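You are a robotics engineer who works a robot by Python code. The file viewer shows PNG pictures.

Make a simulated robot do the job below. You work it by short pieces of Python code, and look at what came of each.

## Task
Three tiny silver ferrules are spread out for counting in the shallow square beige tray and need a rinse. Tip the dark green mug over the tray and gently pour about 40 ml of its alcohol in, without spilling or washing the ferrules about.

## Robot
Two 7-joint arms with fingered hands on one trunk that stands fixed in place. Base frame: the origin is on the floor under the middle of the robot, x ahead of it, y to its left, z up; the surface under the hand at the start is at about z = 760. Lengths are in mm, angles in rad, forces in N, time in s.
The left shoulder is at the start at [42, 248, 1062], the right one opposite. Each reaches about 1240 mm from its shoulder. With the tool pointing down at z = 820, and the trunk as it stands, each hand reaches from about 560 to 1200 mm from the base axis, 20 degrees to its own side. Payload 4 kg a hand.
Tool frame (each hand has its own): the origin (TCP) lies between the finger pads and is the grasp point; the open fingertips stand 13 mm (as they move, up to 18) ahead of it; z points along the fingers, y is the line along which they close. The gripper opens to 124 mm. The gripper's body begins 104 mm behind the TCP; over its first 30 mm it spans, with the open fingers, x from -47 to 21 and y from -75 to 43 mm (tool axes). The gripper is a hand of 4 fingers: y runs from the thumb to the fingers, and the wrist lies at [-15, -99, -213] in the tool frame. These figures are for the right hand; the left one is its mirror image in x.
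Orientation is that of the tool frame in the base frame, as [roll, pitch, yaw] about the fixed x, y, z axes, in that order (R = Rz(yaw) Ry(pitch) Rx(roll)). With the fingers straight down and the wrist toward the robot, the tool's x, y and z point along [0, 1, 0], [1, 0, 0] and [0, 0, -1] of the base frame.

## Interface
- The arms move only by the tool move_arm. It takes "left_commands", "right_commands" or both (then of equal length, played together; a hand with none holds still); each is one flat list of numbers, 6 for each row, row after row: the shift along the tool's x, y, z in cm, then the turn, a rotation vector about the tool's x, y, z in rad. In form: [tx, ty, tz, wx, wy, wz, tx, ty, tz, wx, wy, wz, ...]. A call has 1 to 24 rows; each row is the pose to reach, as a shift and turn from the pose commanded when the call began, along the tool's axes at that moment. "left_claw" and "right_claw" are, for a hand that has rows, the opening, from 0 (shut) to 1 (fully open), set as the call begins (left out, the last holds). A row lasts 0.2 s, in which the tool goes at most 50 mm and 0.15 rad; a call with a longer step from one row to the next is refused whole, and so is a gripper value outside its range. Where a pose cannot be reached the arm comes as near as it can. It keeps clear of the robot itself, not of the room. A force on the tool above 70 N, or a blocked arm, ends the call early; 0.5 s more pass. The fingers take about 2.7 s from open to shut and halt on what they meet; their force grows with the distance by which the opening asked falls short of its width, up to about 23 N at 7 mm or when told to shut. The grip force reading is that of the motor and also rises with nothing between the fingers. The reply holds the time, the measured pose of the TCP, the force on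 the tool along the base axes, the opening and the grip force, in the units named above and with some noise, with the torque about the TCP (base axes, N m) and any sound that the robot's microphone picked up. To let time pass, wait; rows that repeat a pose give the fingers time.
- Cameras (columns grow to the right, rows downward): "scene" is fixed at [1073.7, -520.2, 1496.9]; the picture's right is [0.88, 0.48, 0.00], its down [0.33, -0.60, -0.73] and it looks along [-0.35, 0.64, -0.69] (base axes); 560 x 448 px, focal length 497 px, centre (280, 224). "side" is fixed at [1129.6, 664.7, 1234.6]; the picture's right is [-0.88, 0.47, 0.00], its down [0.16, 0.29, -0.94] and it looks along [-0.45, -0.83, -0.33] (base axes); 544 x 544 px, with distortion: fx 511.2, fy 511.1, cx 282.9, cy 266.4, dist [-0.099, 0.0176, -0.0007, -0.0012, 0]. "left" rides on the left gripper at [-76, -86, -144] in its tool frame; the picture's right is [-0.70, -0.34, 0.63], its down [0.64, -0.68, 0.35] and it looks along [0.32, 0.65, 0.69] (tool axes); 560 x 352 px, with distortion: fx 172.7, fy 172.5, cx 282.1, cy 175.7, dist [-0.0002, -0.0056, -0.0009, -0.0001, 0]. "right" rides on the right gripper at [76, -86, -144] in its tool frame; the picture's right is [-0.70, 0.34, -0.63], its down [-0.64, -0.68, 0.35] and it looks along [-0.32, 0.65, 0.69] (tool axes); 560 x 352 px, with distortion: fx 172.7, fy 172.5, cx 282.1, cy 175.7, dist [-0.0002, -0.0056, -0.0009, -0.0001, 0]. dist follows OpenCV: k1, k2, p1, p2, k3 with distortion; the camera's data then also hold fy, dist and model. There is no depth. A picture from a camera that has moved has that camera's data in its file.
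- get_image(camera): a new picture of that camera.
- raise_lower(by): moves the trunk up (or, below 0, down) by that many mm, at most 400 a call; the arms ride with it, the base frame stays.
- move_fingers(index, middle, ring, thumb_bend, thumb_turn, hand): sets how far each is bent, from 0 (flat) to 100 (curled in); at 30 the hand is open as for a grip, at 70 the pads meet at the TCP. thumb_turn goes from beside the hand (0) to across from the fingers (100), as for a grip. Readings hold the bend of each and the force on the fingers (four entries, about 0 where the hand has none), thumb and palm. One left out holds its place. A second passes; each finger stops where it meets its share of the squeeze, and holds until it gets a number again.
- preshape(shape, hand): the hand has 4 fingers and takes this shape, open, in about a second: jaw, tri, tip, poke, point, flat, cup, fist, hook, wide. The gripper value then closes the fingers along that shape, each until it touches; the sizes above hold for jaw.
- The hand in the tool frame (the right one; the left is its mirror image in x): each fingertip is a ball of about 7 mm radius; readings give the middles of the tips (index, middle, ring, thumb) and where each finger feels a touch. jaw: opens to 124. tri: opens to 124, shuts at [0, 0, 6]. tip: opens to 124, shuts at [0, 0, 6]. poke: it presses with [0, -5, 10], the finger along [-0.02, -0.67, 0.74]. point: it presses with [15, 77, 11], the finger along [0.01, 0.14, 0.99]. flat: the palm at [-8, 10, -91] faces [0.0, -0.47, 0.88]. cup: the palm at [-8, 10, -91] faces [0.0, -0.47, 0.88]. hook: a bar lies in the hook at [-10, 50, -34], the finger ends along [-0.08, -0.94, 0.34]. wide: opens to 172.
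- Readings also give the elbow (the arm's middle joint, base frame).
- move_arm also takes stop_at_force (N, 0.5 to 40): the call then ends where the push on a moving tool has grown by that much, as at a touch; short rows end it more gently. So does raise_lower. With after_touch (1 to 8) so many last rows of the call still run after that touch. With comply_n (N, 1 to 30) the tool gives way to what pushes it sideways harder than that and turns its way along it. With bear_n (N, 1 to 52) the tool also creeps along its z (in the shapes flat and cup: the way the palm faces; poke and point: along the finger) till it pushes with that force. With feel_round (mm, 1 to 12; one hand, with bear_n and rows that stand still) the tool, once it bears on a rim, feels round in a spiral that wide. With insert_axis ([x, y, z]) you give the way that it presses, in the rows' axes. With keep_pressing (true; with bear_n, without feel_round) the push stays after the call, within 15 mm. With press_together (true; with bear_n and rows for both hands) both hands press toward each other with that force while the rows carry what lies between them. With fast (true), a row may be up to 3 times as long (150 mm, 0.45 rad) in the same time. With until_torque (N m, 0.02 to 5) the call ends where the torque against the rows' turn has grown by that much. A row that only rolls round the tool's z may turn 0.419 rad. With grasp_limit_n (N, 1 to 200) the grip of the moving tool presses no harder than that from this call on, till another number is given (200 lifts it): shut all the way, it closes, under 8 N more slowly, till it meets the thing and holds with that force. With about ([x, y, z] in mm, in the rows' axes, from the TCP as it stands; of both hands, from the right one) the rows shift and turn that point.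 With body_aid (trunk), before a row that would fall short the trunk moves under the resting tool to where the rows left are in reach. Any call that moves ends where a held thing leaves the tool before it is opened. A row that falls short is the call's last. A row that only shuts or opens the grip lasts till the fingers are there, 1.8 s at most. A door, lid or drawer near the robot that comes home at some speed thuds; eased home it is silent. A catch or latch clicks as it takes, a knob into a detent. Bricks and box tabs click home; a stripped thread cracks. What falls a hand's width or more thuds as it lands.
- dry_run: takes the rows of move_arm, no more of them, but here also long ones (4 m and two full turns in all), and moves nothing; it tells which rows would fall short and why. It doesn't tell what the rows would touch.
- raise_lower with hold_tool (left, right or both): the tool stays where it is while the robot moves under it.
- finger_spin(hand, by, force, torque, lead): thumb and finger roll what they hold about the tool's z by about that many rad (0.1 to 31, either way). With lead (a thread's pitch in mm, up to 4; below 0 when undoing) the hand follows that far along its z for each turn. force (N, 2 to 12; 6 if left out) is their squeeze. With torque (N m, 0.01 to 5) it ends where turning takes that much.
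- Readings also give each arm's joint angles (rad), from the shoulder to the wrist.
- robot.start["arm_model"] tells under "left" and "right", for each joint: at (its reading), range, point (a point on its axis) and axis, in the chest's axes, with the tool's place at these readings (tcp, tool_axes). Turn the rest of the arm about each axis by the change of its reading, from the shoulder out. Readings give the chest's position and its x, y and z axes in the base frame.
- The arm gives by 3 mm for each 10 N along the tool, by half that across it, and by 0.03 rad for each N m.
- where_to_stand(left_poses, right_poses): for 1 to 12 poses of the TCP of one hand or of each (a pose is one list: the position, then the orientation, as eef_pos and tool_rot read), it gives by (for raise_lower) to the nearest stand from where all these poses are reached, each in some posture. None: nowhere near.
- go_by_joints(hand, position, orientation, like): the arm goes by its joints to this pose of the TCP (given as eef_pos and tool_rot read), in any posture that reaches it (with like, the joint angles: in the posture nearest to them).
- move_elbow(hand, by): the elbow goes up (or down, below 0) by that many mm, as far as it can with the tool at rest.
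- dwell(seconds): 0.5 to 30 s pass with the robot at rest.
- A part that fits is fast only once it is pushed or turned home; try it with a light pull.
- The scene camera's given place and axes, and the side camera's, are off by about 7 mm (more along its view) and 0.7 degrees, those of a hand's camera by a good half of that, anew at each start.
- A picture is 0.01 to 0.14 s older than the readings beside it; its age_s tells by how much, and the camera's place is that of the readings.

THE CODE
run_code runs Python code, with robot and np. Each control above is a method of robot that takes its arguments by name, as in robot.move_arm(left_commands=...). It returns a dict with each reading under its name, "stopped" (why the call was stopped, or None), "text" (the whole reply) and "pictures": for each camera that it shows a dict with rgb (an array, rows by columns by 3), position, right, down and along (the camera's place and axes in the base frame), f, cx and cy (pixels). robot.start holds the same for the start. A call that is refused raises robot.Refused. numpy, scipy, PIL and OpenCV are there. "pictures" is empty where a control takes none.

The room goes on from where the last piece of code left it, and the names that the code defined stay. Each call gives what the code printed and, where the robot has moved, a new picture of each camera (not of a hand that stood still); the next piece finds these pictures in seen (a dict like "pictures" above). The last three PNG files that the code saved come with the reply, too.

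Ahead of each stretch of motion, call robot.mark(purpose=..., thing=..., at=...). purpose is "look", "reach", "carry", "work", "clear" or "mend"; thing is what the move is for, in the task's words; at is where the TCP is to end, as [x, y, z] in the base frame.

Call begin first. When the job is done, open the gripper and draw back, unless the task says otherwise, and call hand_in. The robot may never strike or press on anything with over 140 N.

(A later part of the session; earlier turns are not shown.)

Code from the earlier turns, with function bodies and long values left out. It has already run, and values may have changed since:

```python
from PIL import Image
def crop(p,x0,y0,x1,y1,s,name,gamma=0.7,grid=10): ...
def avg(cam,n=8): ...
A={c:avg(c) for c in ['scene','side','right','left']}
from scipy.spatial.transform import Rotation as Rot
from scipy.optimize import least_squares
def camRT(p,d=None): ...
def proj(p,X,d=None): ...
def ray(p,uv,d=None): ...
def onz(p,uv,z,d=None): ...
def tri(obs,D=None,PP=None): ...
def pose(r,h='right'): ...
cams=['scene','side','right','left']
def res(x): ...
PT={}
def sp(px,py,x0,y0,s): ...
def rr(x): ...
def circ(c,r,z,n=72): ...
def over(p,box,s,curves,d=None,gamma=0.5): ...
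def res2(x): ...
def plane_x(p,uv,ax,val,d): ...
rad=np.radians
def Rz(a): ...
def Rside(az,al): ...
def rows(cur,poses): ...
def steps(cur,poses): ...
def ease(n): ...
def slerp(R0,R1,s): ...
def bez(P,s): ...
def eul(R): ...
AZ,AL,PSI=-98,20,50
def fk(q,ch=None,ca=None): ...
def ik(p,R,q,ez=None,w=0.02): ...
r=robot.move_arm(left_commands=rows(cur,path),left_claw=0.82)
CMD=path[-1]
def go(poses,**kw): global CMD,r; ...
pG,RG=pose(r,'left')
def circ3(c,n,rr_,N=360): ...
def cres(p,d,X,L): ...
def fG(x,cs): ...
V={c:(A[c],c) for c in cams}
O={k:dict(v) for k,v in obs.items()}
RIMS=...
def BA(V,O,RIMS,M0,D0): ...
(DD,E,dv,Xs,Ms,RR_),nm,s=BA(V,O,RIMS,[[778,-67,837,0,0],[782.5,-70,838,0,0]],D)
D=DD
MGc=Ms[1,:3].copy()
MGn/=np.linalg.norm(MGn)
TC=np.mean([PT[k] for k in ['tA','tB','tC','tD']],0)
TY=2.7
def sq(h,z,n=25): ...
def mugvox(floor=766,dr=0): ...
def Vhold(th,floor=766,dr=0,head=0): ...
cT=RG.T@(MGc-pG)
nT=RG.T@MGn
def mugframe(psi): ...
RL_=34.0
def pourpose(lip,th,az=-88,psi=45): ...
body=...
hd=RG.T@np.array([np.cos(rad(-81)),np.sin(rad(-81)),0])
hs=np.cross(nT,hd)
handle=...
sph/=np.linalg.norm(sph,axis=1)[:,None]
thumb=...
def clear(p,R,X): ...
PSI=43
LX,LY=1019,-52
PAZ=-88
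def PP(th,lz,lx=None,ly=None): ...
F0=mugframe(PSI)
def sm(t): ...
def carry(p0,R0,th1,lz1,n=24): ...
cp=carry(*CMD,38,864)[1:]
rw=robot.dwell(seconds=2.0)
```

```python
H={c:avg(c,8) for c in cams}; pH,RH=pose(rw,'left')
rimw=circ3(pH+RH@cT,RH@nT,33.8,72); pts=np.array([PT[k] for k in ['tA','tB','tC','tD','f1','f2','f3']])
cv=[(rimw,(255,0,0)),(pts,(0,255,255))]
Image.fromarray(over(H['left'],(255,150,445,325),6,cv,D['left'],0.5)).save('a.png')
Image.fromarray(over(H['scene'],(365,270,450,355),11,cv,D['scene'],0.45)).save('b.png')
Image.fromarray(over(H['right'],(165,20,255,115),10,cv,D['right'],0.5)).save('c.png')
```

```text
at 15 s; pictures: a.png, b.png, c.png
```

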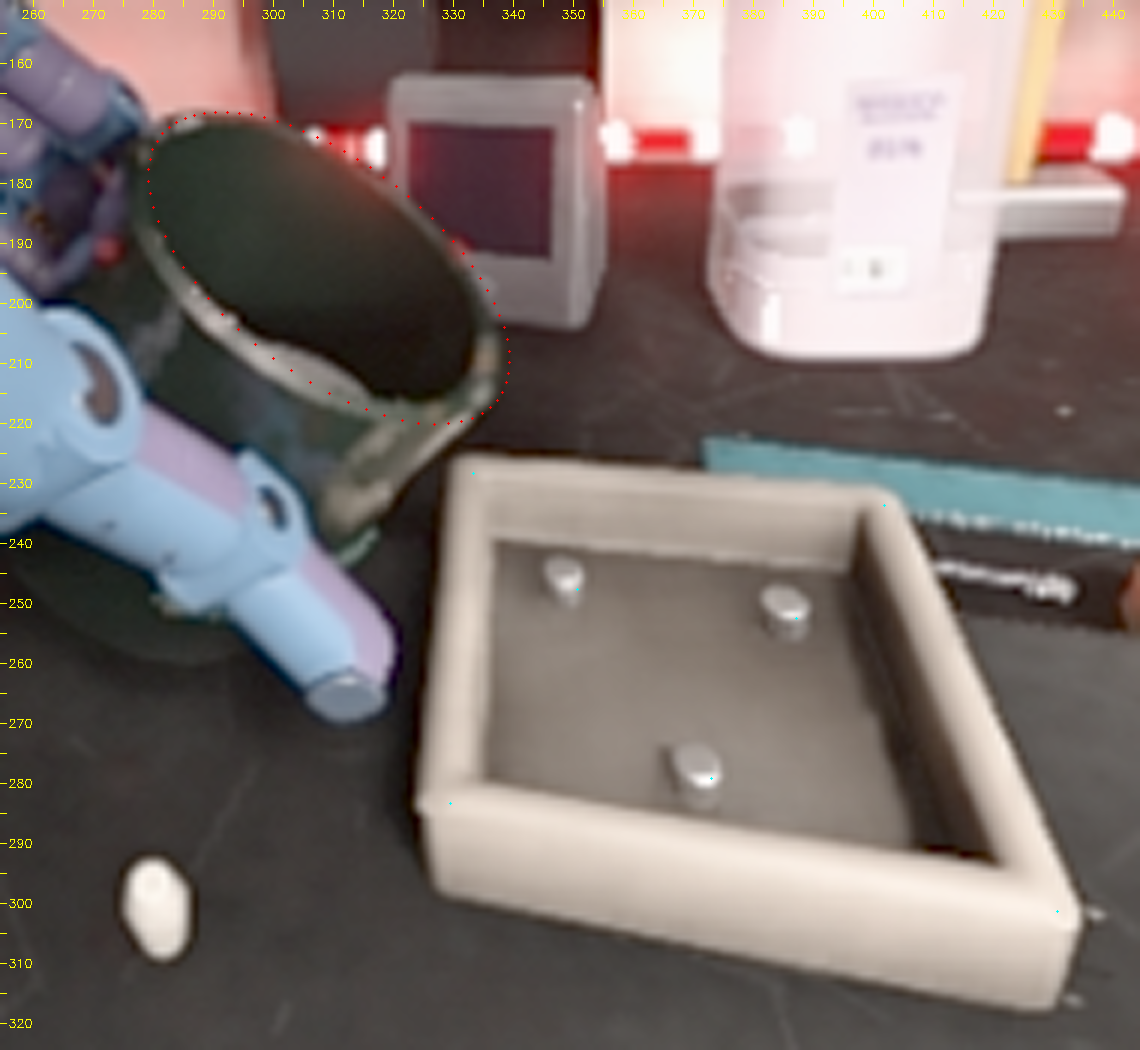

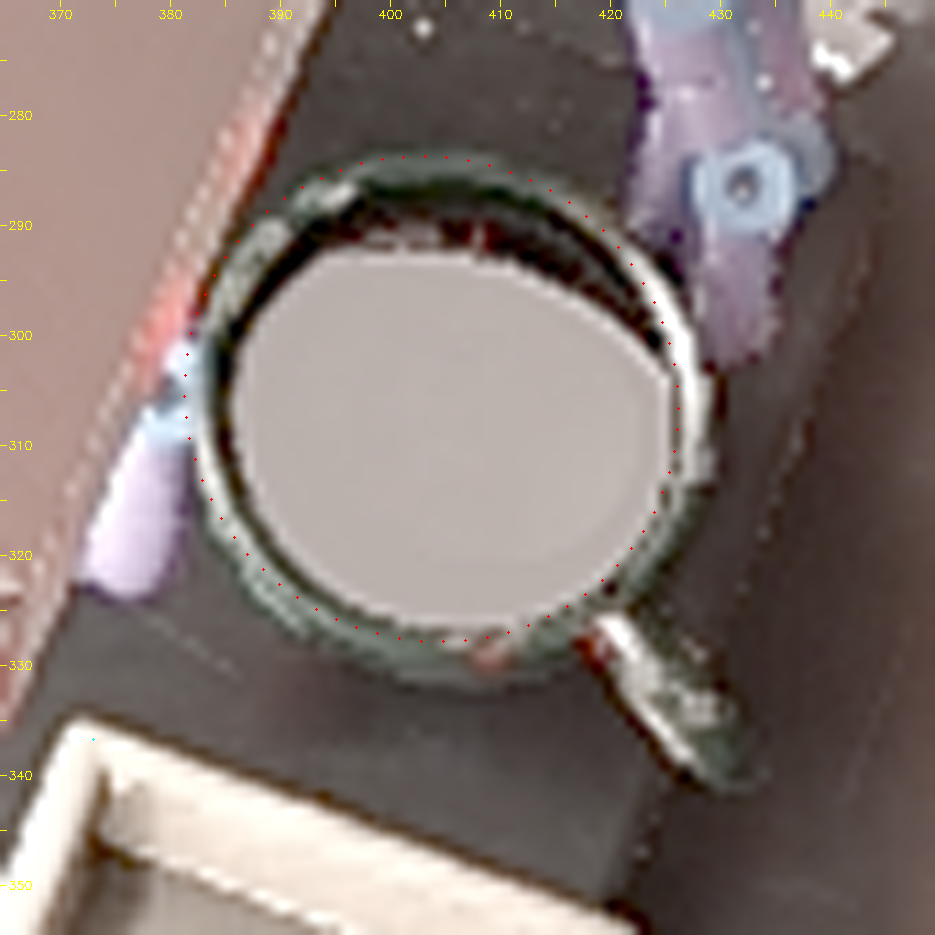

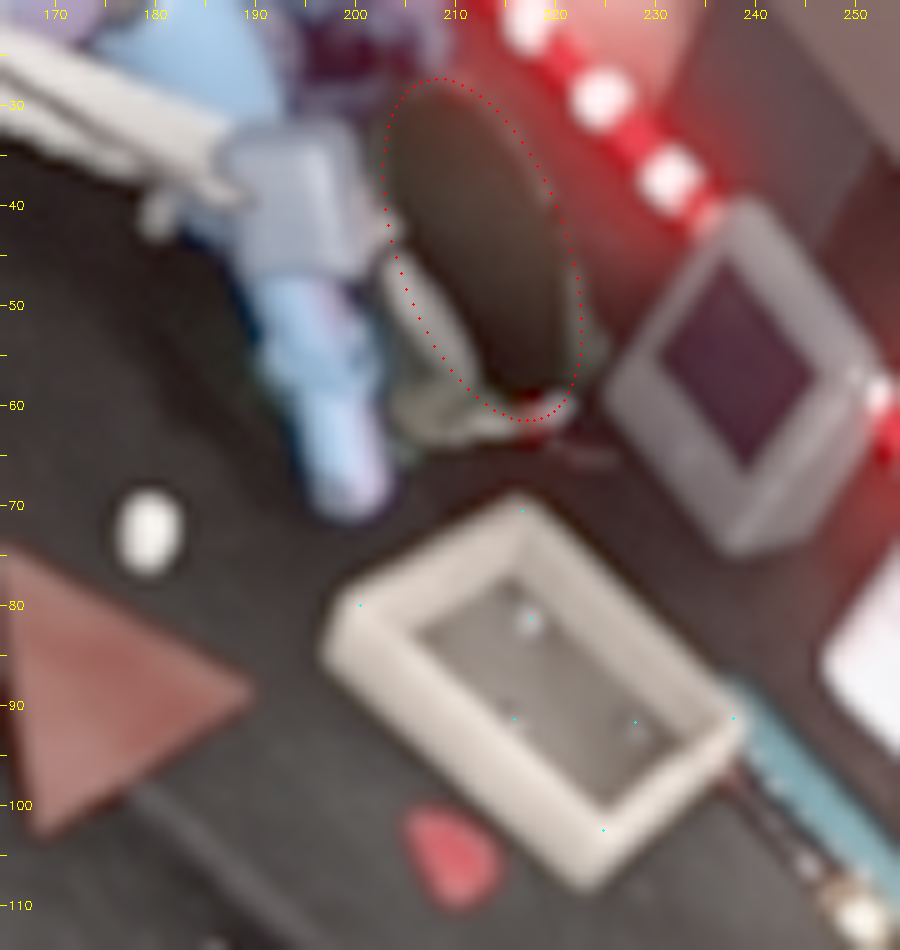

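```python
V.update(Hl=(H['left'],'left'),Hr=(H['right'],'right'))
for k,(a,b) in dict(tA=(443,795),tB=(468,465),tC=(882,498),tD=(1052,895),f1=(696,764),f2=(564,572),f3=(785,604)).items(): O[k]['Hl']=sp(a,b,255,150,6)
for k in ['tA','tB','tC','tD','f2','f3','tr1','tr2','tr3','pick']: O[k]['Hr']=O[k]['right']
rimH={'scene':[sp(a,b,365,270,11) for a,b in [(200,400),(218,300),(275,222),(350,180),(440,165),(540,190),(620,250),(675,325),(692,410),(675,500),(620,580),(540,630),(450,642),(360,622),(280,572),(222,495)]],
'Hl':[sp(a,b,255,150,6) for a,b in [(140,170),(165,132),(215,117),(275,128),(370,180),(440,250),(490,330),(487,380),(440,413),(380,412),(290,378),(210,315),(155,240)]],
'Hr':[sp(a,b,165,20,10) for a,b in [(378,160),(395,92),(440,80),(500,125),(555,215),(580,310),(572,385),(530,417),(470,392),(415,315)]]}
RIMS3=RIMS+[('MH',list(rimH.items()))]
nH=RH@nT
(DD,E,dv,Xs,Ms3,RR_),nm,s=BA(V,O,RIMS3,[Ms[0],Ms[1],np.r_[pH+RH@cT,nH[:2]/nH[2]]],D)
print(np.std(s.fun))
for c in cams: print(c,DD[c][:3],np.degrees(DD[c][3:]))
for v in E: print(v,E[v][:3],np.degrees(E[v][3:]))
for n,X in list(zip(nm,Xs))[:8]: print(n,X,round(max(np.abs(proj(V[v][0],X,dv[v])[0]-u).max() for v,u in O[n].items()),1))
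print(Ms3,RR_)
n2=np.r_[Ms3[2,3:],1]; n2/=np.linalg.norm(n2)
print('tilt',np.degrees(np.arccos(n2[2])),'az',np.degrees(np.arctan2(n2[1],n2[0])),'pred',np.degrees(np.arccos(nH[2])),np.degrees(np.arctan2(nH[1],nH[0])))
print('cT',RH.T@(Ms3[2,:3]-pH),cT,'nT',RH.T@n2,nT)
```

```text
0.7159388354388835
scene [ -8.26  -2.01 -15.88] [-0.13 -0.23 -0.13]
side [-3.74  1.11 -3.88] [-0.17  0.29  0.1 ]
right [-2.26 -1.36 -5.  ] [-0.53  0.15  0.27]
left [-1.14 -0.17 -5.52] [ 0.4  -0.18  0.1 ]
right [0.23 0.03 0.08] [ 0.   -0.11 -0.02]
left [ 0.04  0.05 -0.1 ] [ 0.04 -0.05  0.05]
Bl [ 0.16 -0.13  0.37] [-0.03 -0.04 -0.  ]
Gl [-0.29 -0.15 -0.25] [-0.04  0.12 -0.  ]
Gr [-0.31  0.03 -0.23] [-0.01  0.15  0.05]
Hl [ 0.03  0.22 -0.07] [ 0.07 -0.03 -0.04]
Hr [-0.01 -0.11  0.08] [-0.04 -0.01 -0.  ]
f1 [1007.25  -79.78  794.65] 0.6
f2 [1045.77  -58.53  794.07] 0.9
f3 [1046.21  -98.25  794.07] 0.4
tA [985.34 -40.69 804.19] 1.1
tB [1064.72  -37.05  804.79] 0.3
tC [1068.32 -116.86  804.6 ] 0.9
tD [ 989.09 -121.04  804.72] 1.0
pick [959.87 -98.73 784.92] 0.2
[[ 776.19  -67.77  839.47   -0.     -0.  ]
 [ 780.76  -70.32  839.9     0.01   -0.02]
 [1019.48  -20.73  885.38    0.03   -0.76]] 33.78707149908023
tilt 37.193144717528675 az -87.54055393831214 pred 38.1499194661354 -87.99222227698115
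cT [-28.95   3.63  -6.92] [-32.62   1.96  -8.56] nT [-0.94  0.03 -0.33] [-0.95  0.02 -0.32]
at 15 s; pictures: none, as the robot has not moved
```

```python
D=DD; PT.update(dict(zip(nm,Xs))); TC=np.mean([PT[k] for k in ['tA','tB','tC','tD']],0)
cT0,nT0=cT.copy(),nT.copy()
cT=RH.T@(Ms3[2,:3]-pH); nT=(RH.T@n2+nT0)/2; nT/=np.linalg.norm(nT)
body=np.concatenate([circ3(cT+nT*(z-840),nT,r_,48) for z,r_ in [(839,35.5),(830,35),(820,34.6),(805,36),(790,36.8),(778,36.6),(768,34),(760,29)]])
handle=handle+(cT-cT0)
thumb=np.concatenate([np.array(c)+sph*r_ for c,r_ in [((1.2,-48,5),9),((0,-45,-5),9),((0,-42,-17),12),((0,-38,-48),14)]])
OFF=np.array([0,1.2,3.0])   # measured minus commanded
LX,LY=1018.5,-51.5
def LZ(th): return float(np.interp(th,[38,45,50,55,58,62,66,70,75,80],[864,851,842,834.5,830.5,826,823.5,821.5,820,819]))
def PC(th,lz=None):
    p,R=PP(th,LZ(th) if lz is None else lz); return p-OFF,R
for th in [45,50,55,58,62,66,70,75]:
    p,R=PP(th,LZ(th)); print(th,[round(float(clear(p,R,X)),1) for X in(body,handle,thumb)])
a=PC(38); dp=CMD[0]-a[0]; dR=Rot.from_matrix(CMD[1]@a[1].T).as_rotvec(); print(dp,np.degrees(dR))
tp=[]
for s_ in ease(12):
    p,R=PC(38+17*s_); tp.append((p+dp*(1-s_),Rot.from_rotvec(dR*(1-s_)).as_matrix()@R))
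robot.mark(purpose='work',thing='pour alcohol from the dark green mug into the beige tray',at=PP(72,LZ(72))[0].tolist())
go(tp)
def look(name='',n=6):
    Q={c:avg(c,n) for c in ['scene','left']}; p,R=pose(r,'left'); c=p+R@cT; n_=R@nT
    d=np.array([0,0,-1.])+n_*n_[2]; d/=np.linalg.norm(d); lip=c+33.8*d
    print('tilt',np.degrees(np.arccos(n_[2])).round(2),'lip',lip)
    cv=[(circ3(c,n_,33.8,48),(255,0,0)),(np.array([PT[k] for k in ['tA','tB','tC','tD','f1','f2','f3']]),(0,255,255))]
    u=proj(Q['left'],sq(45,800),D['left']); u=np.r_[u,proj(Q['left'],cv[0][0],D['left'])]; x0,y0=np.maximum((u.min(0)-8).astype(int),0); x1,y1=(u.max(0)+8).astype(int)
    Image.fromarray(over(Q['left'],(x0,y0,x1,y1),6,cv,D['left'],0.55)).save('a.png')
    Image.fromarray(over(Q['scene'],(345,285,445,412),9,cv,D['scene'],0.65)).save('b.png'); print((x0,y0))
    Q['r']=r; return Q
Q55=look()
```

```text
45 [13.0, 19.8, 13.4]
50 [9.4, 15.2, 7.6]
55 [7.7, 11.3, 5.2]
58 [7.4, 10.1, 5.4]
62 [7.2, 10.0, 5.6]
66 [9.2, 9.4, 6.7]
70 [9.2, 8.4, 7.5]
75 [9.6, 8.2, 8.7]
[1.85 3.72 0.29] [-0.48  0.09  0.09]
t 17.8 pos [1012.8   -6.4  845.4] err [-0.1   2.59  3.03] [-0.12 -0.04  0.24] F [0.4, 0.0, -3.9] T [-0.04, 0.01, -0.03] w 79.2 23.1 [12.0, 4.7, 2.3, 0.0, 18.9, 0.1]
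   left_touch: [[-6.4, 38.1, 4.1], [9.4, 38.3, 5.9], [24.8, 35.9, 1.6], [-2.6, -27.5, -13.9]]
tilt 54.88 lip [1018.56  -50.    834.8 ]
(np.int64(267), np.int64(160))
at 18 s; pictures: scene, left, side, a.png, b.png
```

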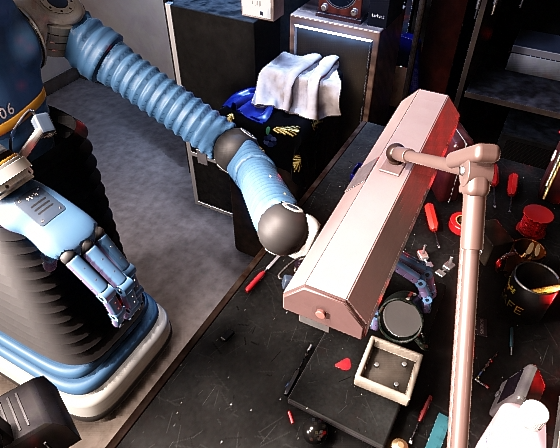

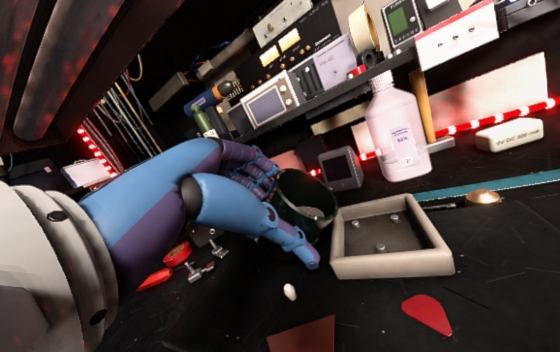

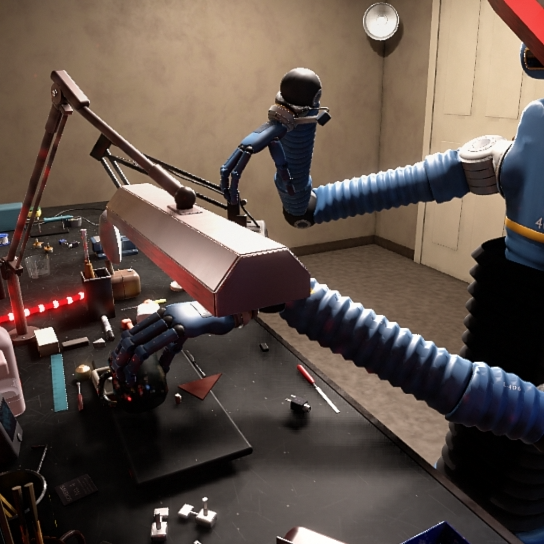

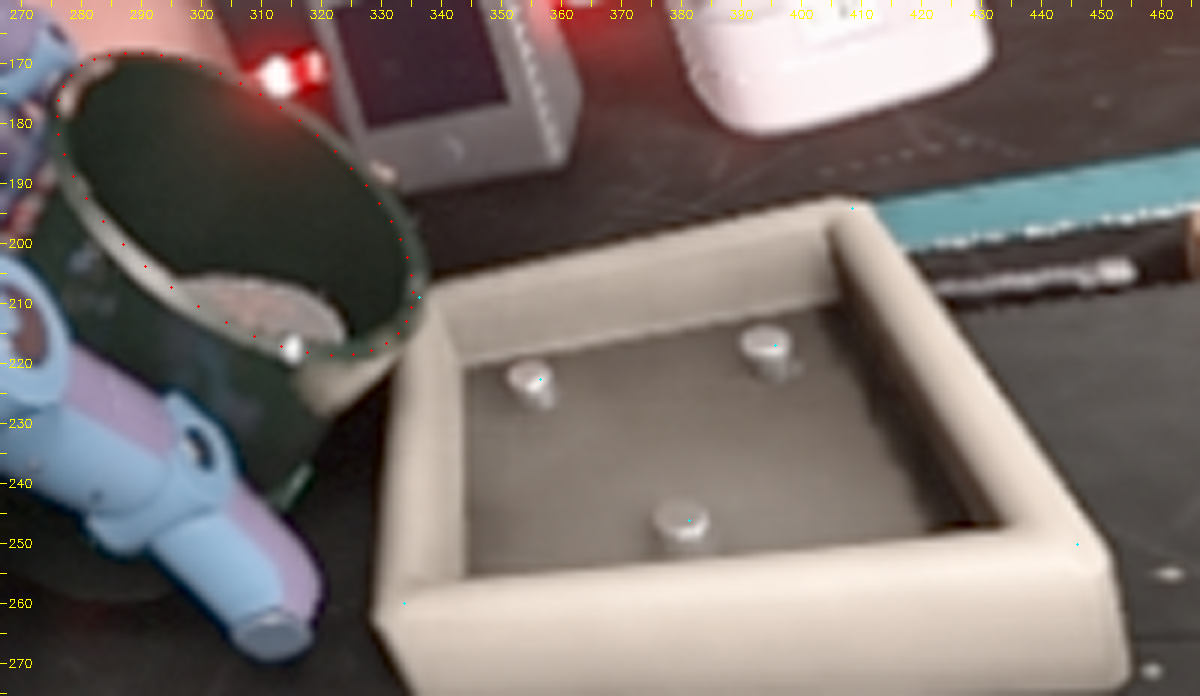

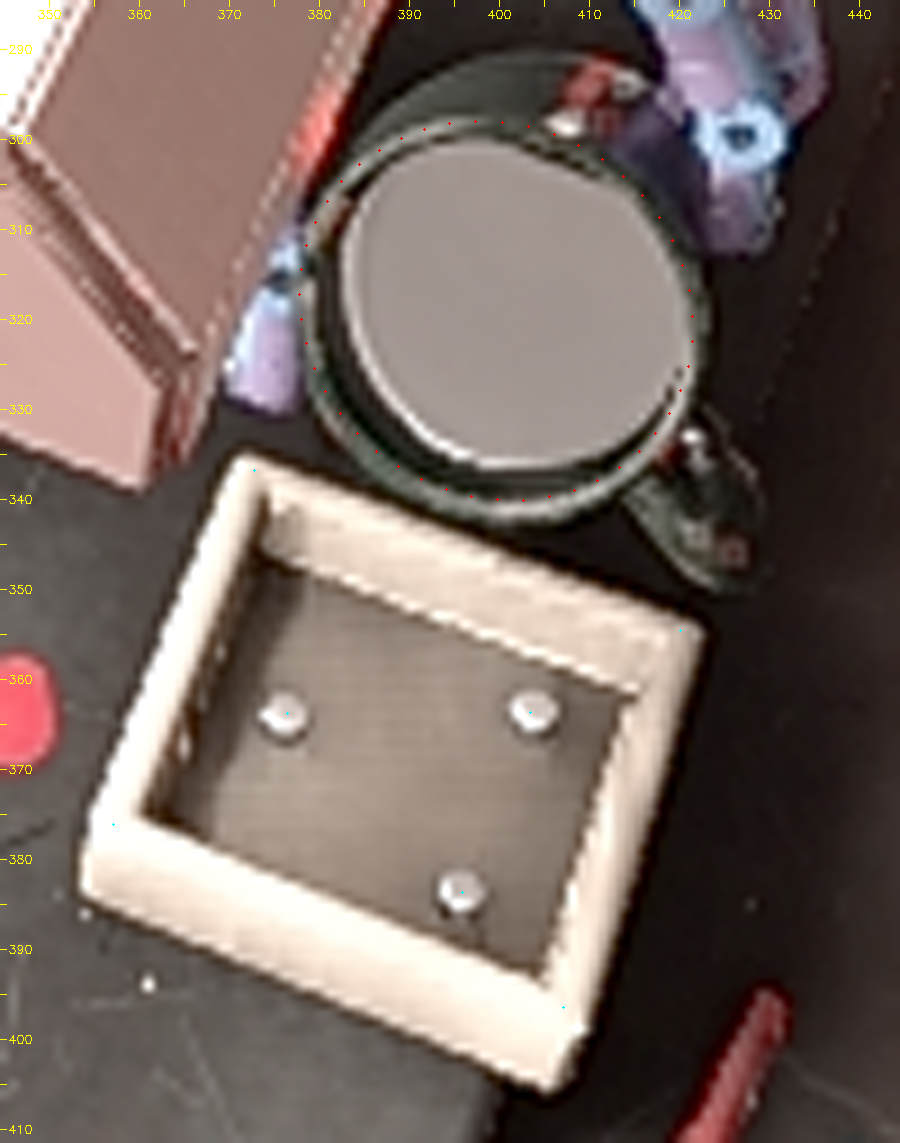

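```python
OFF=np.array([0,2.6,3.0]); LY=-53.0
def tiltpath(ths,blend=5):
    a=PC(ths[0]); dp=CMD[0]-a[0]; out=[]
    for i,t in enumerate(ths[1:]):
        p,R=PC(t); out.append((p+dp*(1-sm((i+1)/blend)),R))
    return out
inc=np.r_[0.25,0.5,0.6,0.6,0.55,0.5,0.45,0.4,0.35,0.35,[0.3]*11,0.15]
ths=55+np.r_[0,np.cumsum(inc)]; print(ths[-1],len(inc))
go(tiltpath(ths)); TH=ths[-1]
Q63=look(n=2)
```

```text
63.0 22
t 23.0 pos [1012.2  -12.4  843.4] err [-0.76  1.43  4.16] [-0.17 -0.16  0.06] F [-0.2, 0.0, -3.5] T [-0.02, 0.0, 0.02] w 78.6 23.8 [12.0, 4.0, 2.3, 0.0, 18.7, 0.0]
   left_touch: [[-7.1, 38.7, 4.3], [8.9, 36.5, 7.8], [25.6, 33.6, 2.1], [-2.2, -27.7, -14.1]]
tilt 62.82 lip [1017.72  -54.13  826.85]
(np.int64(267), np.int64(159))
at 24 s; pictures: scene, left, side, a.png, b.png
```

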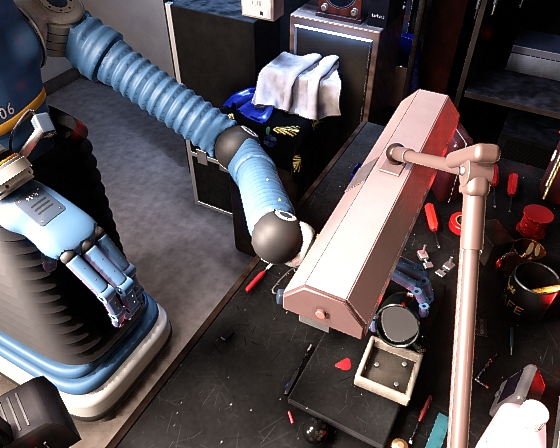

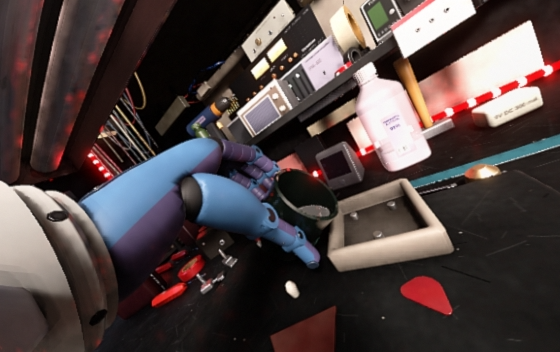

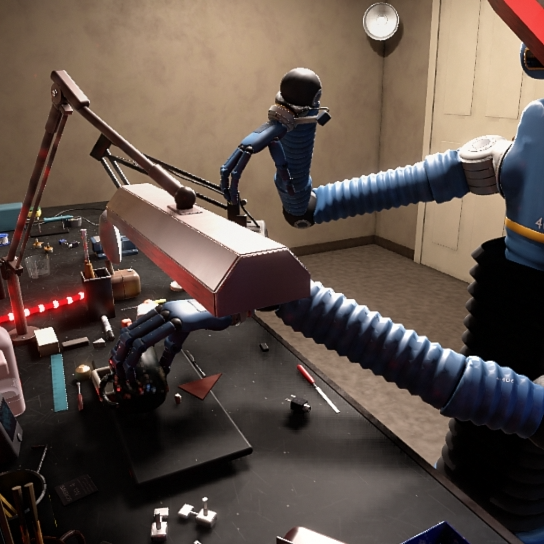

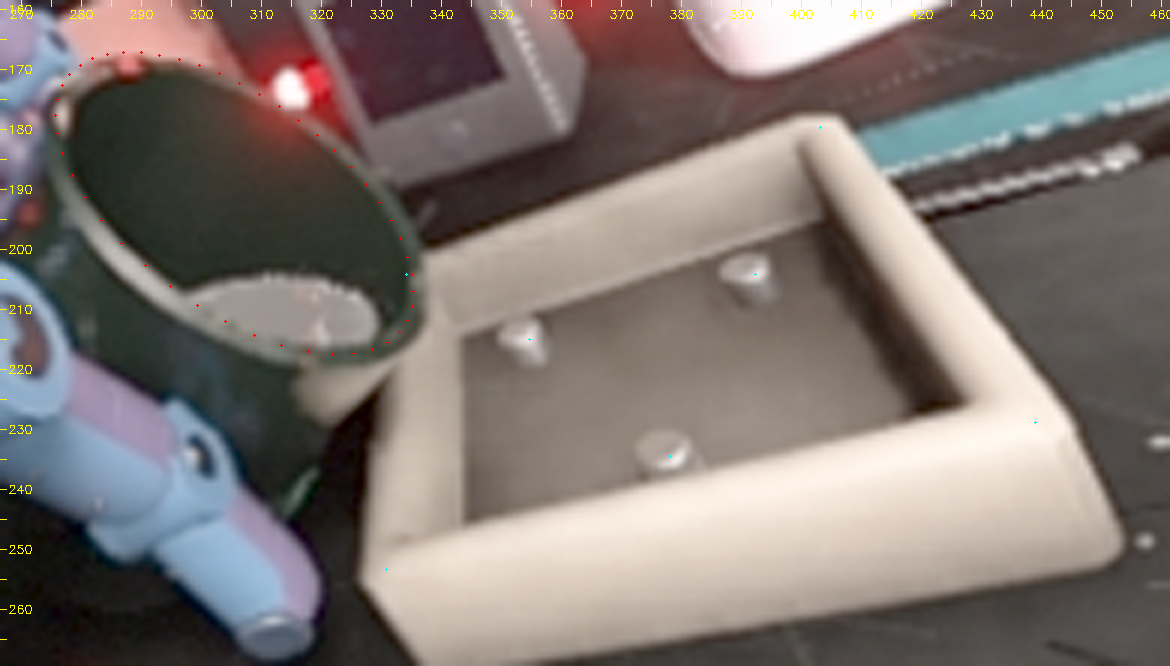

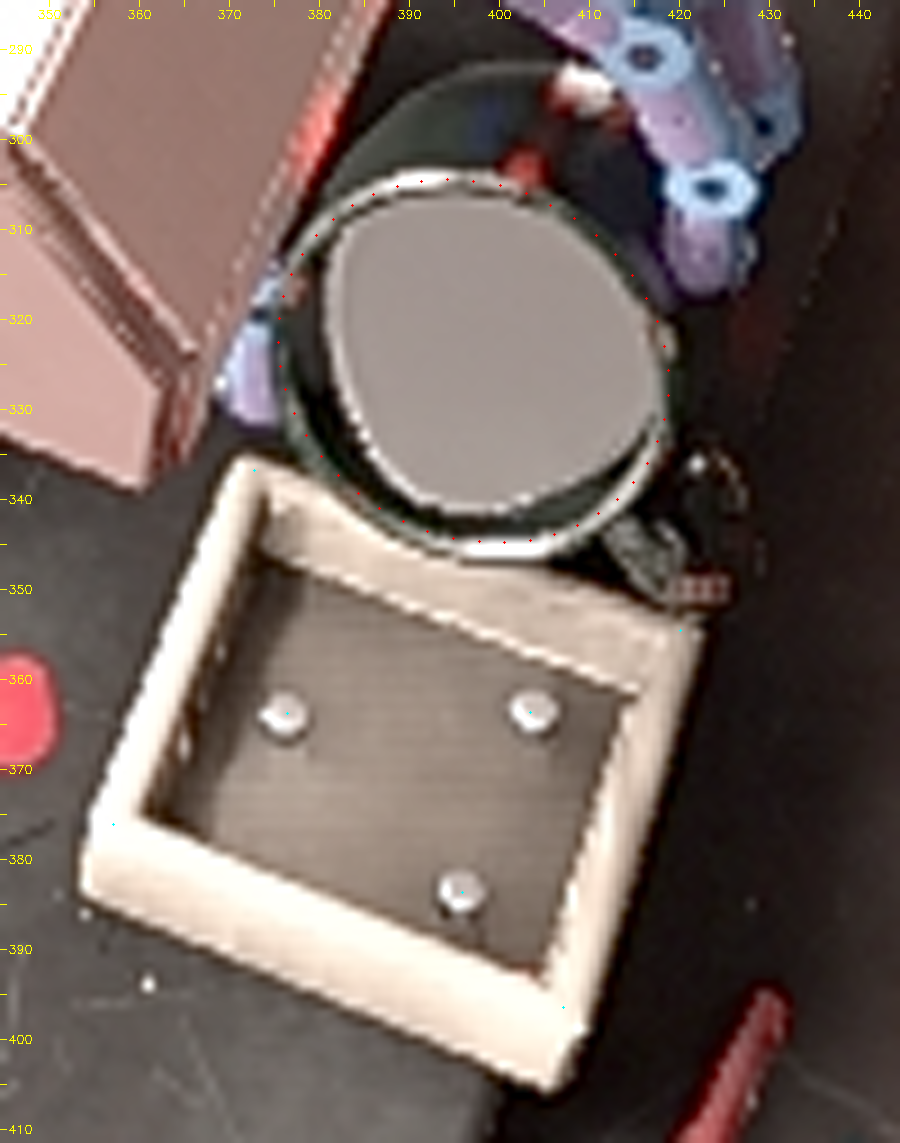

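```python
Q63b={c:avg(c,8) for c in cams}
i1=crop(Q63b['left'],265,160,355,280,9,None,0.45,5); Image.fromarray(i1).save('a.png')
i1=crop(Q63b['scene'],365,295,430,365,14,'b.png',0.5,5)
i1=crop(Q63b['side'],85,330,195,440,6,None,0.45,5); i2=crop(Q63b['right'],170,20,250,130,6,None,0.5,5)
Image.fromarray(np.hstack([i1,i2])).save('c.png')
print(Q63b['scene']['rgb'][368:378,382:398].mean((0,1)),A['scene']['rgb'][368:378,382:398].mean((0,1)))
```

```text
[127.91 107.91  93.98] [140.22 118.43 103.1 ]
at 24 s; pictures: a.png, b.png, c.png
```

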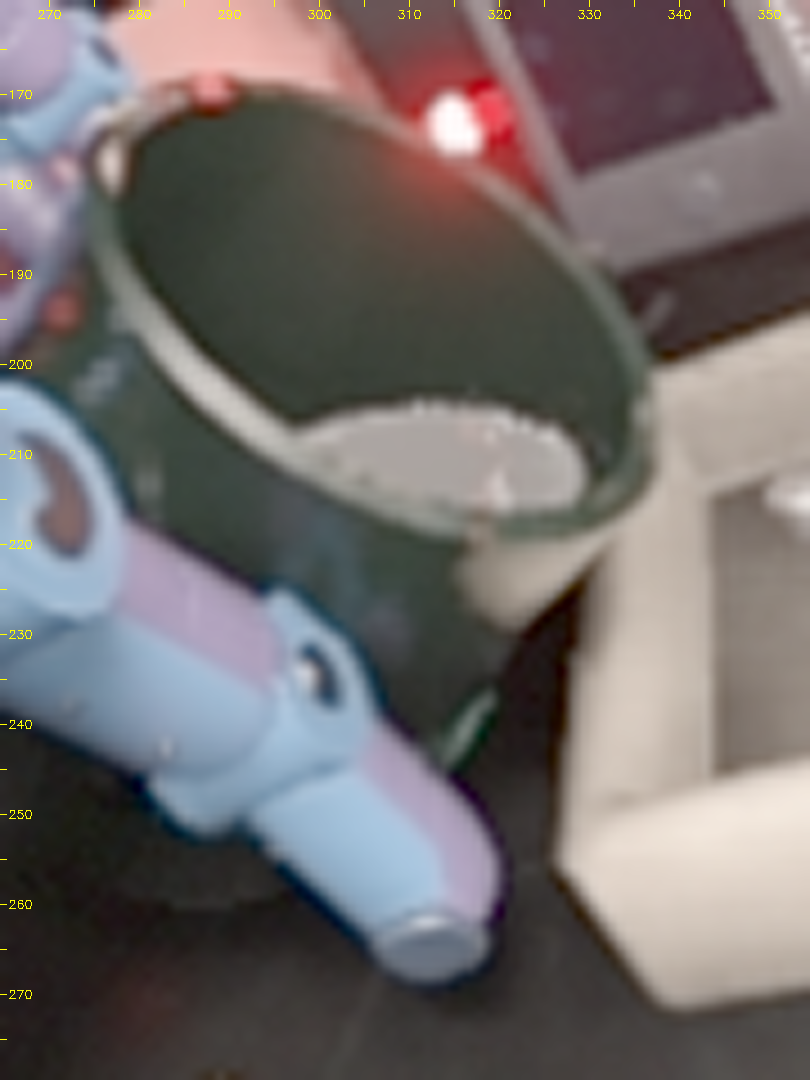

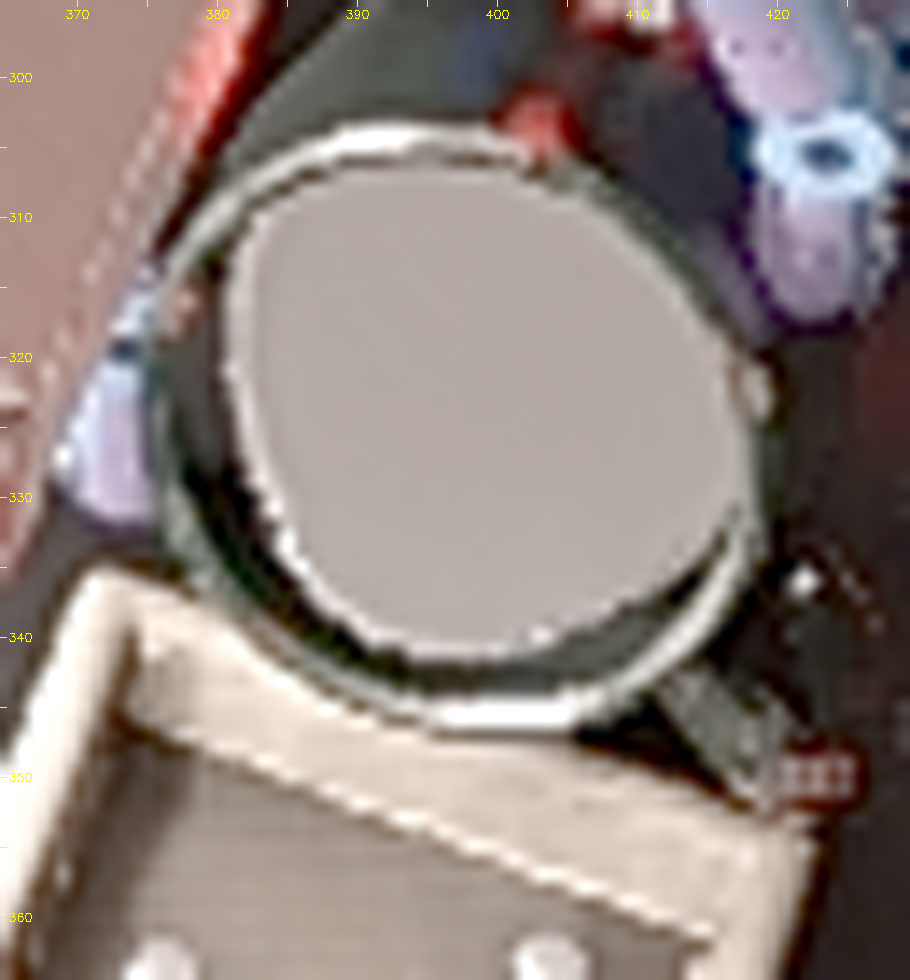

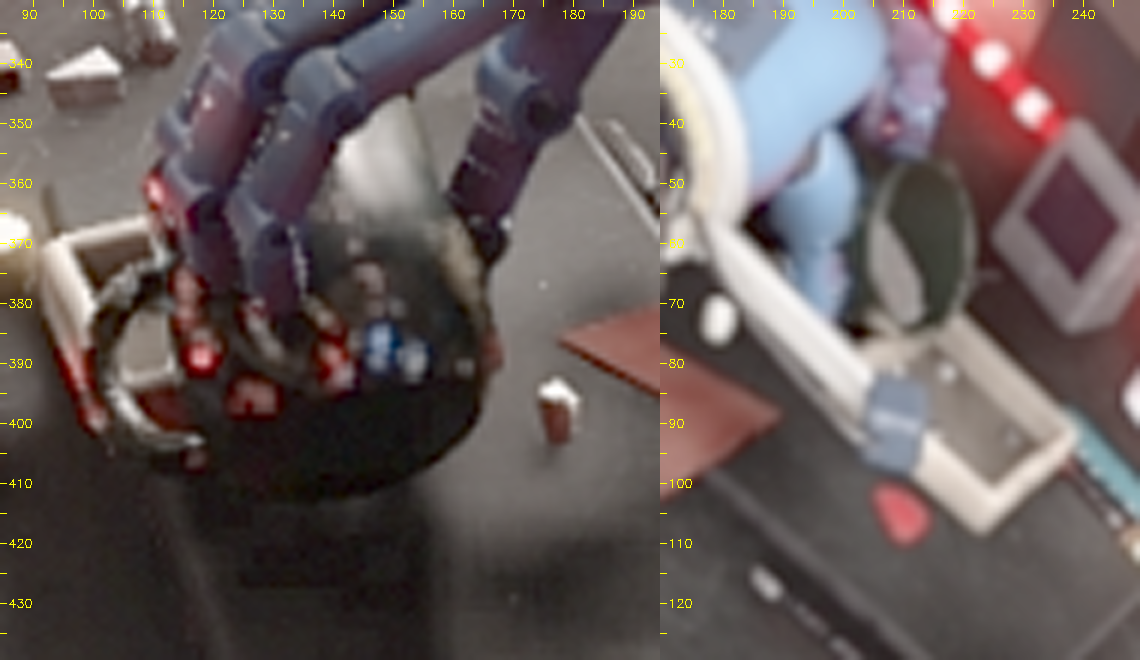

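```python
from scipy.ndimage import map_coordinates
def outline(p,c0,angs,rmax=30,frac=0.5):
    g=p['rgb'].mean(2); v0=map_coordinates(g,[[c0[1]],[c0[0]]],order=1)[0]; out=[]
    for a in angs:
        t=np.arange(0,rmax,0.1); u=c0[0]+t*np.cos(rad(a)); v=c0[1]+t*np.sin(rad(a)); vals=map_coordinates(g,[v,u],order=1)
        i=np.argmax(vals<v0*frac)
        if i>0: out.append((u[i],v[i]))
    return out
C38=outline(H['scene'],(405,310),np.arange(-120,-20,10),frac=.6)
C55=outline(Q55['scene'],(401,320),np.arange(40,215,10),frac=.6)
C63=outline(Q63b['scene'],(399,325),np.arange(35,205,10),frac=.6)
L55=outline(Q55['left'],(311,211),[-160,-140,-110,-80,-50,-30,-10,0,10,20],frac=.65)
L63=outline(Q63b['left'],(315,210),[-170,-160,-140,-110,-80,-50,-30,-10,0,10,20],frac=.65)
def mugpose(rr_):
    p,R=pose(rr_,'left'); return p+R@cT,R@nT
def rh(X,c,n):
    h=(X-c)@n; return np.linalg.norm(X-c-h*n),h
for name,rr_,sets,zs in [('55',Q55['r'],[(Q55['scene'],'scene',C55),(Q55['left'],'left',L55)],[828,830,832]),('63',Q63['r'],[(Q63b['scene'],'scene',C63),(Q63b['left'],'left',L63)],[824,826,828]),('38',rw,[(H['scene'],'scene',C38)],[838,841,844,847])]:
    c,n=mugpose(rr_)
    for z in zs:
        for p,cam,U in sets:
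            a=np.array([rh(onz(p,u,z,D[cam]),c,n) for u in U]); print(name,z,cam,' '.join('%.0f:%.1f'%(h,r_) for r_,h in a))
```

```text
55 828 scene -31:35.7 -26:35.4 -22:34.6 -19:34.2 -17:33.5 -15:33.2 -13:33.2 -13:32.9 -13:32.8 -15:32.5 -17:32.1 -19:32.5 -23:32.4 -26:32.9 -31:32.8 -35:33.4 -41:33.5 -47:32.9
55 828 left -47:35.3 -38:34.1 -33:33.7 -30:32.5 -28:32.5 -25:32.1 -22:31.5 -19:31.1 -17:30.9 -16:30.9
55 830 scene -28:35.2 -24:34.9 -20:34.1 -17:33.6 -15:32.8 -13:32.5 -11:32.5 -11:32.1 -11:32.0 -13:31.7 -15:31.4 -17:31.7 -20:31.7 -24:32.2 -28:32.2 -33:32.9 -39:33.0 -45:32.5
55 830 left -45:31.7 -36:30.7 -31:30.4 -28:29.4 -25:29.6 -23:29.3 -19:29.1 -17:29.1 -15:29.3 -14:29.7
55 832 scene -26:34.8 -21:34.4 -18:33.5 -14:33.0 -12:32.1 -10:31.7 -9:31.7 -8:31.3 -9:31.2 -10:30.9 -12:30.6 -15:31.0 -18:31.0 -21:31.5 -26:31.6 -31:32.3 -36:32.6 -42:32.1
55 832 left -42:28.1 -33:27.3 -29:27.2 -26:26.4 -23:26.7 -21:26.7 -17:26.9 -15:27.3 -13:28.0 -12:28.9
63 824 scene -30:35.7 -26:34.9 -22:34.5 -18:33.8 -14:34.1 -11:33.8 -9:33.4 -8:33.4 -7:33.3 -8:33.0 -9:33.5 -12:33.5 -17:32.6 -20:33.4 -24:33.7 -29:33.8 -35:34.5
63 824 left -50:37.7 -44:38.1 -36:36.8 -30:36.7 -26:35.2 -22:34.4 -18:33.3 -12:32.8 -9:32.6 -8:32.7 -9:32.6
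63 826 scene -28:35.0 -24:34.2 -19:33.7 -16:33.0 -12:33.2 -9:32.8 -7:32.3 -5:32.3 -5:32.1 -6:31.9 -7:32.4 -10:32.4 -15:31.5 -18:32.4 -22:32.8 -27:32.9 -33:33.7
63 826 left -47:33.6 -41:34.0 -33:33.0 -28:33.0 -24:31.7 -19:31.3 -16:30.5 -9:30.7 -7:31.0 -6:31.7 -7:31.9
63 828 scene -26:34.4 -21:33.5 -17:32.9 -14:32.1 -10:32.2 -7:31.8 -5:31.2 -3:31.2 -3:31.0 -4:30.8 -5:31.3 -8:31.4 -13:30.5 -16:31.5 -20:31.9 -25:32.1 -30:33.0
63 828 left -44:29.5 -38:30.0 -30:29.2 -25:29.4 -21:28.4 -17:28.2 -13:27.9 -7:29.0 -5:29.9 -4:31.0 -5:31.6
38 838 scene -74:31.5 -76:29.0 -78:27.5 -79:26.5 -79:25.7 -80:26.7 -80:26.3 -79:26.9 -78:28.3 -77:30.2
38 841 scene -70:31.2 -72:28.7 -74:27.2 -75:26.2 -75:25.4 -77:26.5 -76:26.1 -75:26.8 -74:28.1 -73:30.0
38 844 scene -66:30.9 -68:28.3 -70:26.9 -71:25.9 -71:25.2 -73:26.2 -72:25.9 -71:26.6 -70:28.0 -69:29.9
38 847 scene -62:30.6 -64:28.0 -66:26.6 -67:25.6 -67:24.9 -69:26.0 -68:25.7 -67:26.4 -66:27.9 -65:29.8
at 24 s; pictures: none, as the robot has not moved
```

```python
rim63={'scene':[sp(a,b,365,295,14) for a,b in [(155,340),(180,262),(240,192),(320,148),(400,135),(490,150),(580,190),(660,255),(725,340),(752,430),(748,520),(715,595),(650,668),(570,705),(480,712),(380,692),(290,640),(215,570),(168,470)]],
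'left':[sp(a,b,265,160,9) for a,b in [(100,180),(112,135),(160,100),(215,88),(290,92),(380,125),(470,180),(560,250),(620,330),(645,410),(640,470),(600,512),(540,528),(470,522),(380,497),(290,450),(215,395),(150,320),(112,250)]]}
rim55={'scene':[sp(a,b,345,285,9) for a,b in [(302,290),(318,220),(365,160),(430,127),(490,120),(550,135),(620,175),(675,240),(698,320),(688,400),(650,460),(590,498),(520,511),(450,495),(380,455),(325,385)]],
'left':[sp(a,b,267,160,6) for a,b in [(60,120),(72,80),(105,58),(150,55),(220,75),(300,122),(370,190),(412,255),(417,305),(390,342),(345,355),(290,347),(220,318),(150,270),(95,205)]]}
def fitrim(Q,rr_,U):
    c,n=mugpose(rr_)
    def f(x):
        X=circ3(x[:3],Rot.from_rotvec([x[3],0,x[4]]).as_matrix()@n,33.8,720); return np.concatenate([cres(Q[k],D[k],X,U[k]) for k in U])
    s=least_squares(f,np.r_[c,0,0],x_scale=[1,1,1,.03,.03],loss='soft_l1',f_scale=.5); n2=Rot.from_rotvec([s.x[3],0,s.x[4]]).as_matrix()@n
    print('dc',s.x[:3]-c,'tilt',np.degrees(np.arccos([n2[2],n[2]])),'az',np.degrees(np.arctan2(n2[1],n2[0])).round(1),'rms',np.std(s.fun).round(2)); return s.x[:3],n2
m38=fitrim(H,rw,{'scene':rimH['scene'],'left':rimH['Hl']})
m55=fitrim(Q55,Q55['r'],rim55); m63=fitrim(Q63b,Q63['r'],rim63)
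hk=np.array([-74,-70,-62,-50,-38,-26,-16,-8,0.])
def vol(c,n,z,hk,rk):
    hs=np.arange(hk[0]+.25,0,.5); ri=np.interp(hs,hk,rk); s_=np.sqrt(max(1-n[2]**2,1e-8))
    x=np.clip((c[2]+hs*n[2]-z)/s_/ri,-1,1); return (ri**2*(np.arccos(x)-x*np.sqrt(1-x*x))).sum()*.5/1000
for name,m,sets,zs in [('55',m55,[(Q55['scene'],'scene',C55),(Q55['left'],'left',L55)],[828,829,830]),('63',m63,[(Q63b['scene'],'scene',C63),(Q63b['left'],'left',L63)],[824,825,826])]:
    for z in zs:
        print(name,z,'V',round(vol(*m,z,hk,[25,29.5,33,33.8,33.5,32.8,32,32,32.2]),1))
        for p,cam,U in sets:
            a=np.array([rh(onz(p,u,z,D[cam]),*m) for u in U]); print('   ',cam,' '.join('%.0f:%.1f'%(h,r_) for r_,h in a))
for z in (838,841,844,847): print(z,vol(*m38,z,hk,[25,29.5,33,33.8,33.5,32.8,32,32,32.2]))
for z in (786,788,790): print(z,vol(Ms3[0,:3],np.array([0,0,1.]),z,hk,[25,29.5,33,33.8,33.5,32.8,32,32,32.2]))
```

```text
dc [ 0.04 -0.05  0.27] tilt [37.44 37.67] az -87.4 rms 0.26
dc [ 0.96 -0.02 -0.81] tilt [54.21 54.88] az -87.9 rms 0.31
dc [-0.25  0.36 -1.29] tilt [60.11 62.82] az -88.9 rms 0.28
55 828 V 64.6
    scene -30:34.2 -26:34.0 -22:33.3 -19:32.9 -17:32.3 -15:32.1 -13:32.2 -13:32.1 -13:32.1 -15:31.9 -17:31.7 -19:32.2 -22:32.3 -26:32.9 -30:33.0 -35:33.7 -41:34.0 -47:33.5
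    left -47:34.0 -38:32.7 -33:32.2 -30:31.1 -27:31.1 -25:30.7 -21:30.1 -19:29.9 -17:29.8 -16:29.9
55 829 V 68.7
    scene -29:34.0 -25:33.8 -21:33.0 -18:32.6 -16:31.9 -14:31.7 -12:31.9 -12:31.7 -12:31.7 -14:31.5 -16:31.3 -18:31.8 -21:31.9 -25:32.5 -29:32.7 -34:33.5 -40:33.8 -46:33.4
    left -46:32.2 -37:31.0 -32:30.6 -29:29.5 -26:29.6 -24:29.3 -20:29.0 -18:28.9 -16:29.0 -15:29.4
55 830 V 73.0
    scene -28:33.8 -24:33.5 -20:32.7 -17:32.3 -15:31.6 -13:31.4 -11:31.5 -11:31.3 -11:31.3 -12:31.1 -15:30.9 -17:31.5 -20:31.6 -24:32.2 -28:32.4 -33:33.2 -38:33.6 -44:33.2
    left -44:30.4 -36:29.3 -31:29.0 -28:28.0 -25:28.2 -23:28.0 -19:27.8 -17:28.0 -15:28.3 -14:28.9
63 824 V 58.6
    scene -31:34.1 -26:33.4 -22:33.0 -19:32.3 -15:32.7 -12:32.5 -10:32.0 -8:32.1 -8:32.0 -9:31.7 -10:32.1 -13:32.1 -17:31.1 -20:31.9 -24:32.3 -29:32.4 -34:33.3
    left -50:36.4 -44:36.7 -36:35.3 -31:35.2 -27:33.7 -22:32.9 -19:31.8 -12:31.4 -10:31.2 -9:31.3 -9:31.2
63 825 V 62.8
    scene -30:33.9 -25:33.1 -21:32.6 -18:32.0 -14:32.3 -11:32.0 -9:31.5 -7:31.6 -7:31.5 -8:31.2 -9:31.6 -12:31.6 -16:30.6 -19:31.5 -23:31.9 -28:32.0 -33:33.0
    left -48:34.4 -42:34.7 -34:33.4 -29:33.4 -25:31.9 -21:31.3 -17:30.3 -11:30.3 -9:30.4 -8:30.8 -8:30.9
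63 826 V 67.1
    scene -29:33.6 -24:32.8 -20:32.3 -17:31.6 -13:31.9 -10:31.6 -8:31.1 -6:31.1 -6:30.9 -7:30.6 -8:31.1 -10:31.1 -15:30.1 -18:31.0 -22:31.5 -27:31.7 -32:32.6
    left -47:32.4 -41:32.7 -33:31.5 -28:31.5 -24:30.2 -20:29.8 -16:29.0 -10:29.4 -8:29.7 -7:30.4 -7:30.6
838 46.78925179551526
841 57.79797635121331
844 69.52550264737353
847 81.72086101362473
786 63.50380306121365
788 70.61135798865848
790 77.77294400778113
at 24 s; pictures: none, as the robot has not moved
```

```python
def rebase(m,rr_):
    global cT,nT,body,handle,OFF
    p,R=pose(rr_,'left'); c2=R.T@(m[0]-p); n2=R.T@m[1]
    dR=Rot.align_vectors([n2],[nT])[0].as_matrix()
    body=(body-cT)@dR.T+c2; handle=(handle-cT)@dR.T+c2; cT,nT=c2,n2
    OFF=p-CMD[0]
    print('clear',[round(float(clear(p,R,X)),1) for X in(body,handle,thumb)],'lip',m[0]+33.8*mugframe(PSI)[:,0]@R.T)
rebase(m63,Q63['r'])
def LZ(th): return float(np.interp(th,[38,45,50,55,58,62,66,70,75,80],[864,851,842,834,829,826,824.5,823,821.5,820.5]))
def tiltpath(ths,blend=8):
    a=PC(ths[0]); dp=CMD[0]-a[0]; dR=Rot.from_matrix(CMD[1]@a[1].T).as_rotvec(); out=[]; print('start diff',dp,np.degrees(dR))
    for i,t in enumerate(ths[1:]):
        p,R=PC(t); w=1-sm((i+1)/blend); out.append((p+dp*w,Rot.from_rotvec(dR*w).as_matrix()@R))
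    return out
TH=float(np.degrees(np.arccos((CMD[1]@nT)[2]))); print(TH)
inc=np.r_[0.2,0.35,0.4,0.35,[0.3]*18,0.2,0.1]; ths=TH+np.r_[0,np.cumsum(inc)]
go(tiltpath(ths)); TH=ths[-1]
Q67=look(n=2)
```

```text
clear [5.3, 5.5, 3.7] lip [1017.59  -55.17  826.33]
60.28890806925391
start diff [-0.58 -2.16 -1.3 ] [ 0.01 -0.35 -0.7 ]
t 28.5 pos [1014.2  -13.3  843.7] err [0.57 0.81 1.33] [-0.08 -0.19 -0.09] F [-0.3, -0.4, -4.0] T [-0.02, 0.06, 0.01] w 78.5 23.5 [12.7, 3.8, 1.7, 0.0, 18.7, 0.0]
   left_touch: [[-7.6, 38.0, 5.0], [9.2, 36.7, 7.0], [25.0, 33.8, 2.1], [-2.6, -27.5, -14.1]]
tilt 67.2 lip [1019.72  -53.59  821.44]
(np.int64(267), np.int64(161))
at 29 s; pictures: scene, left, side, a.png, b.png
```

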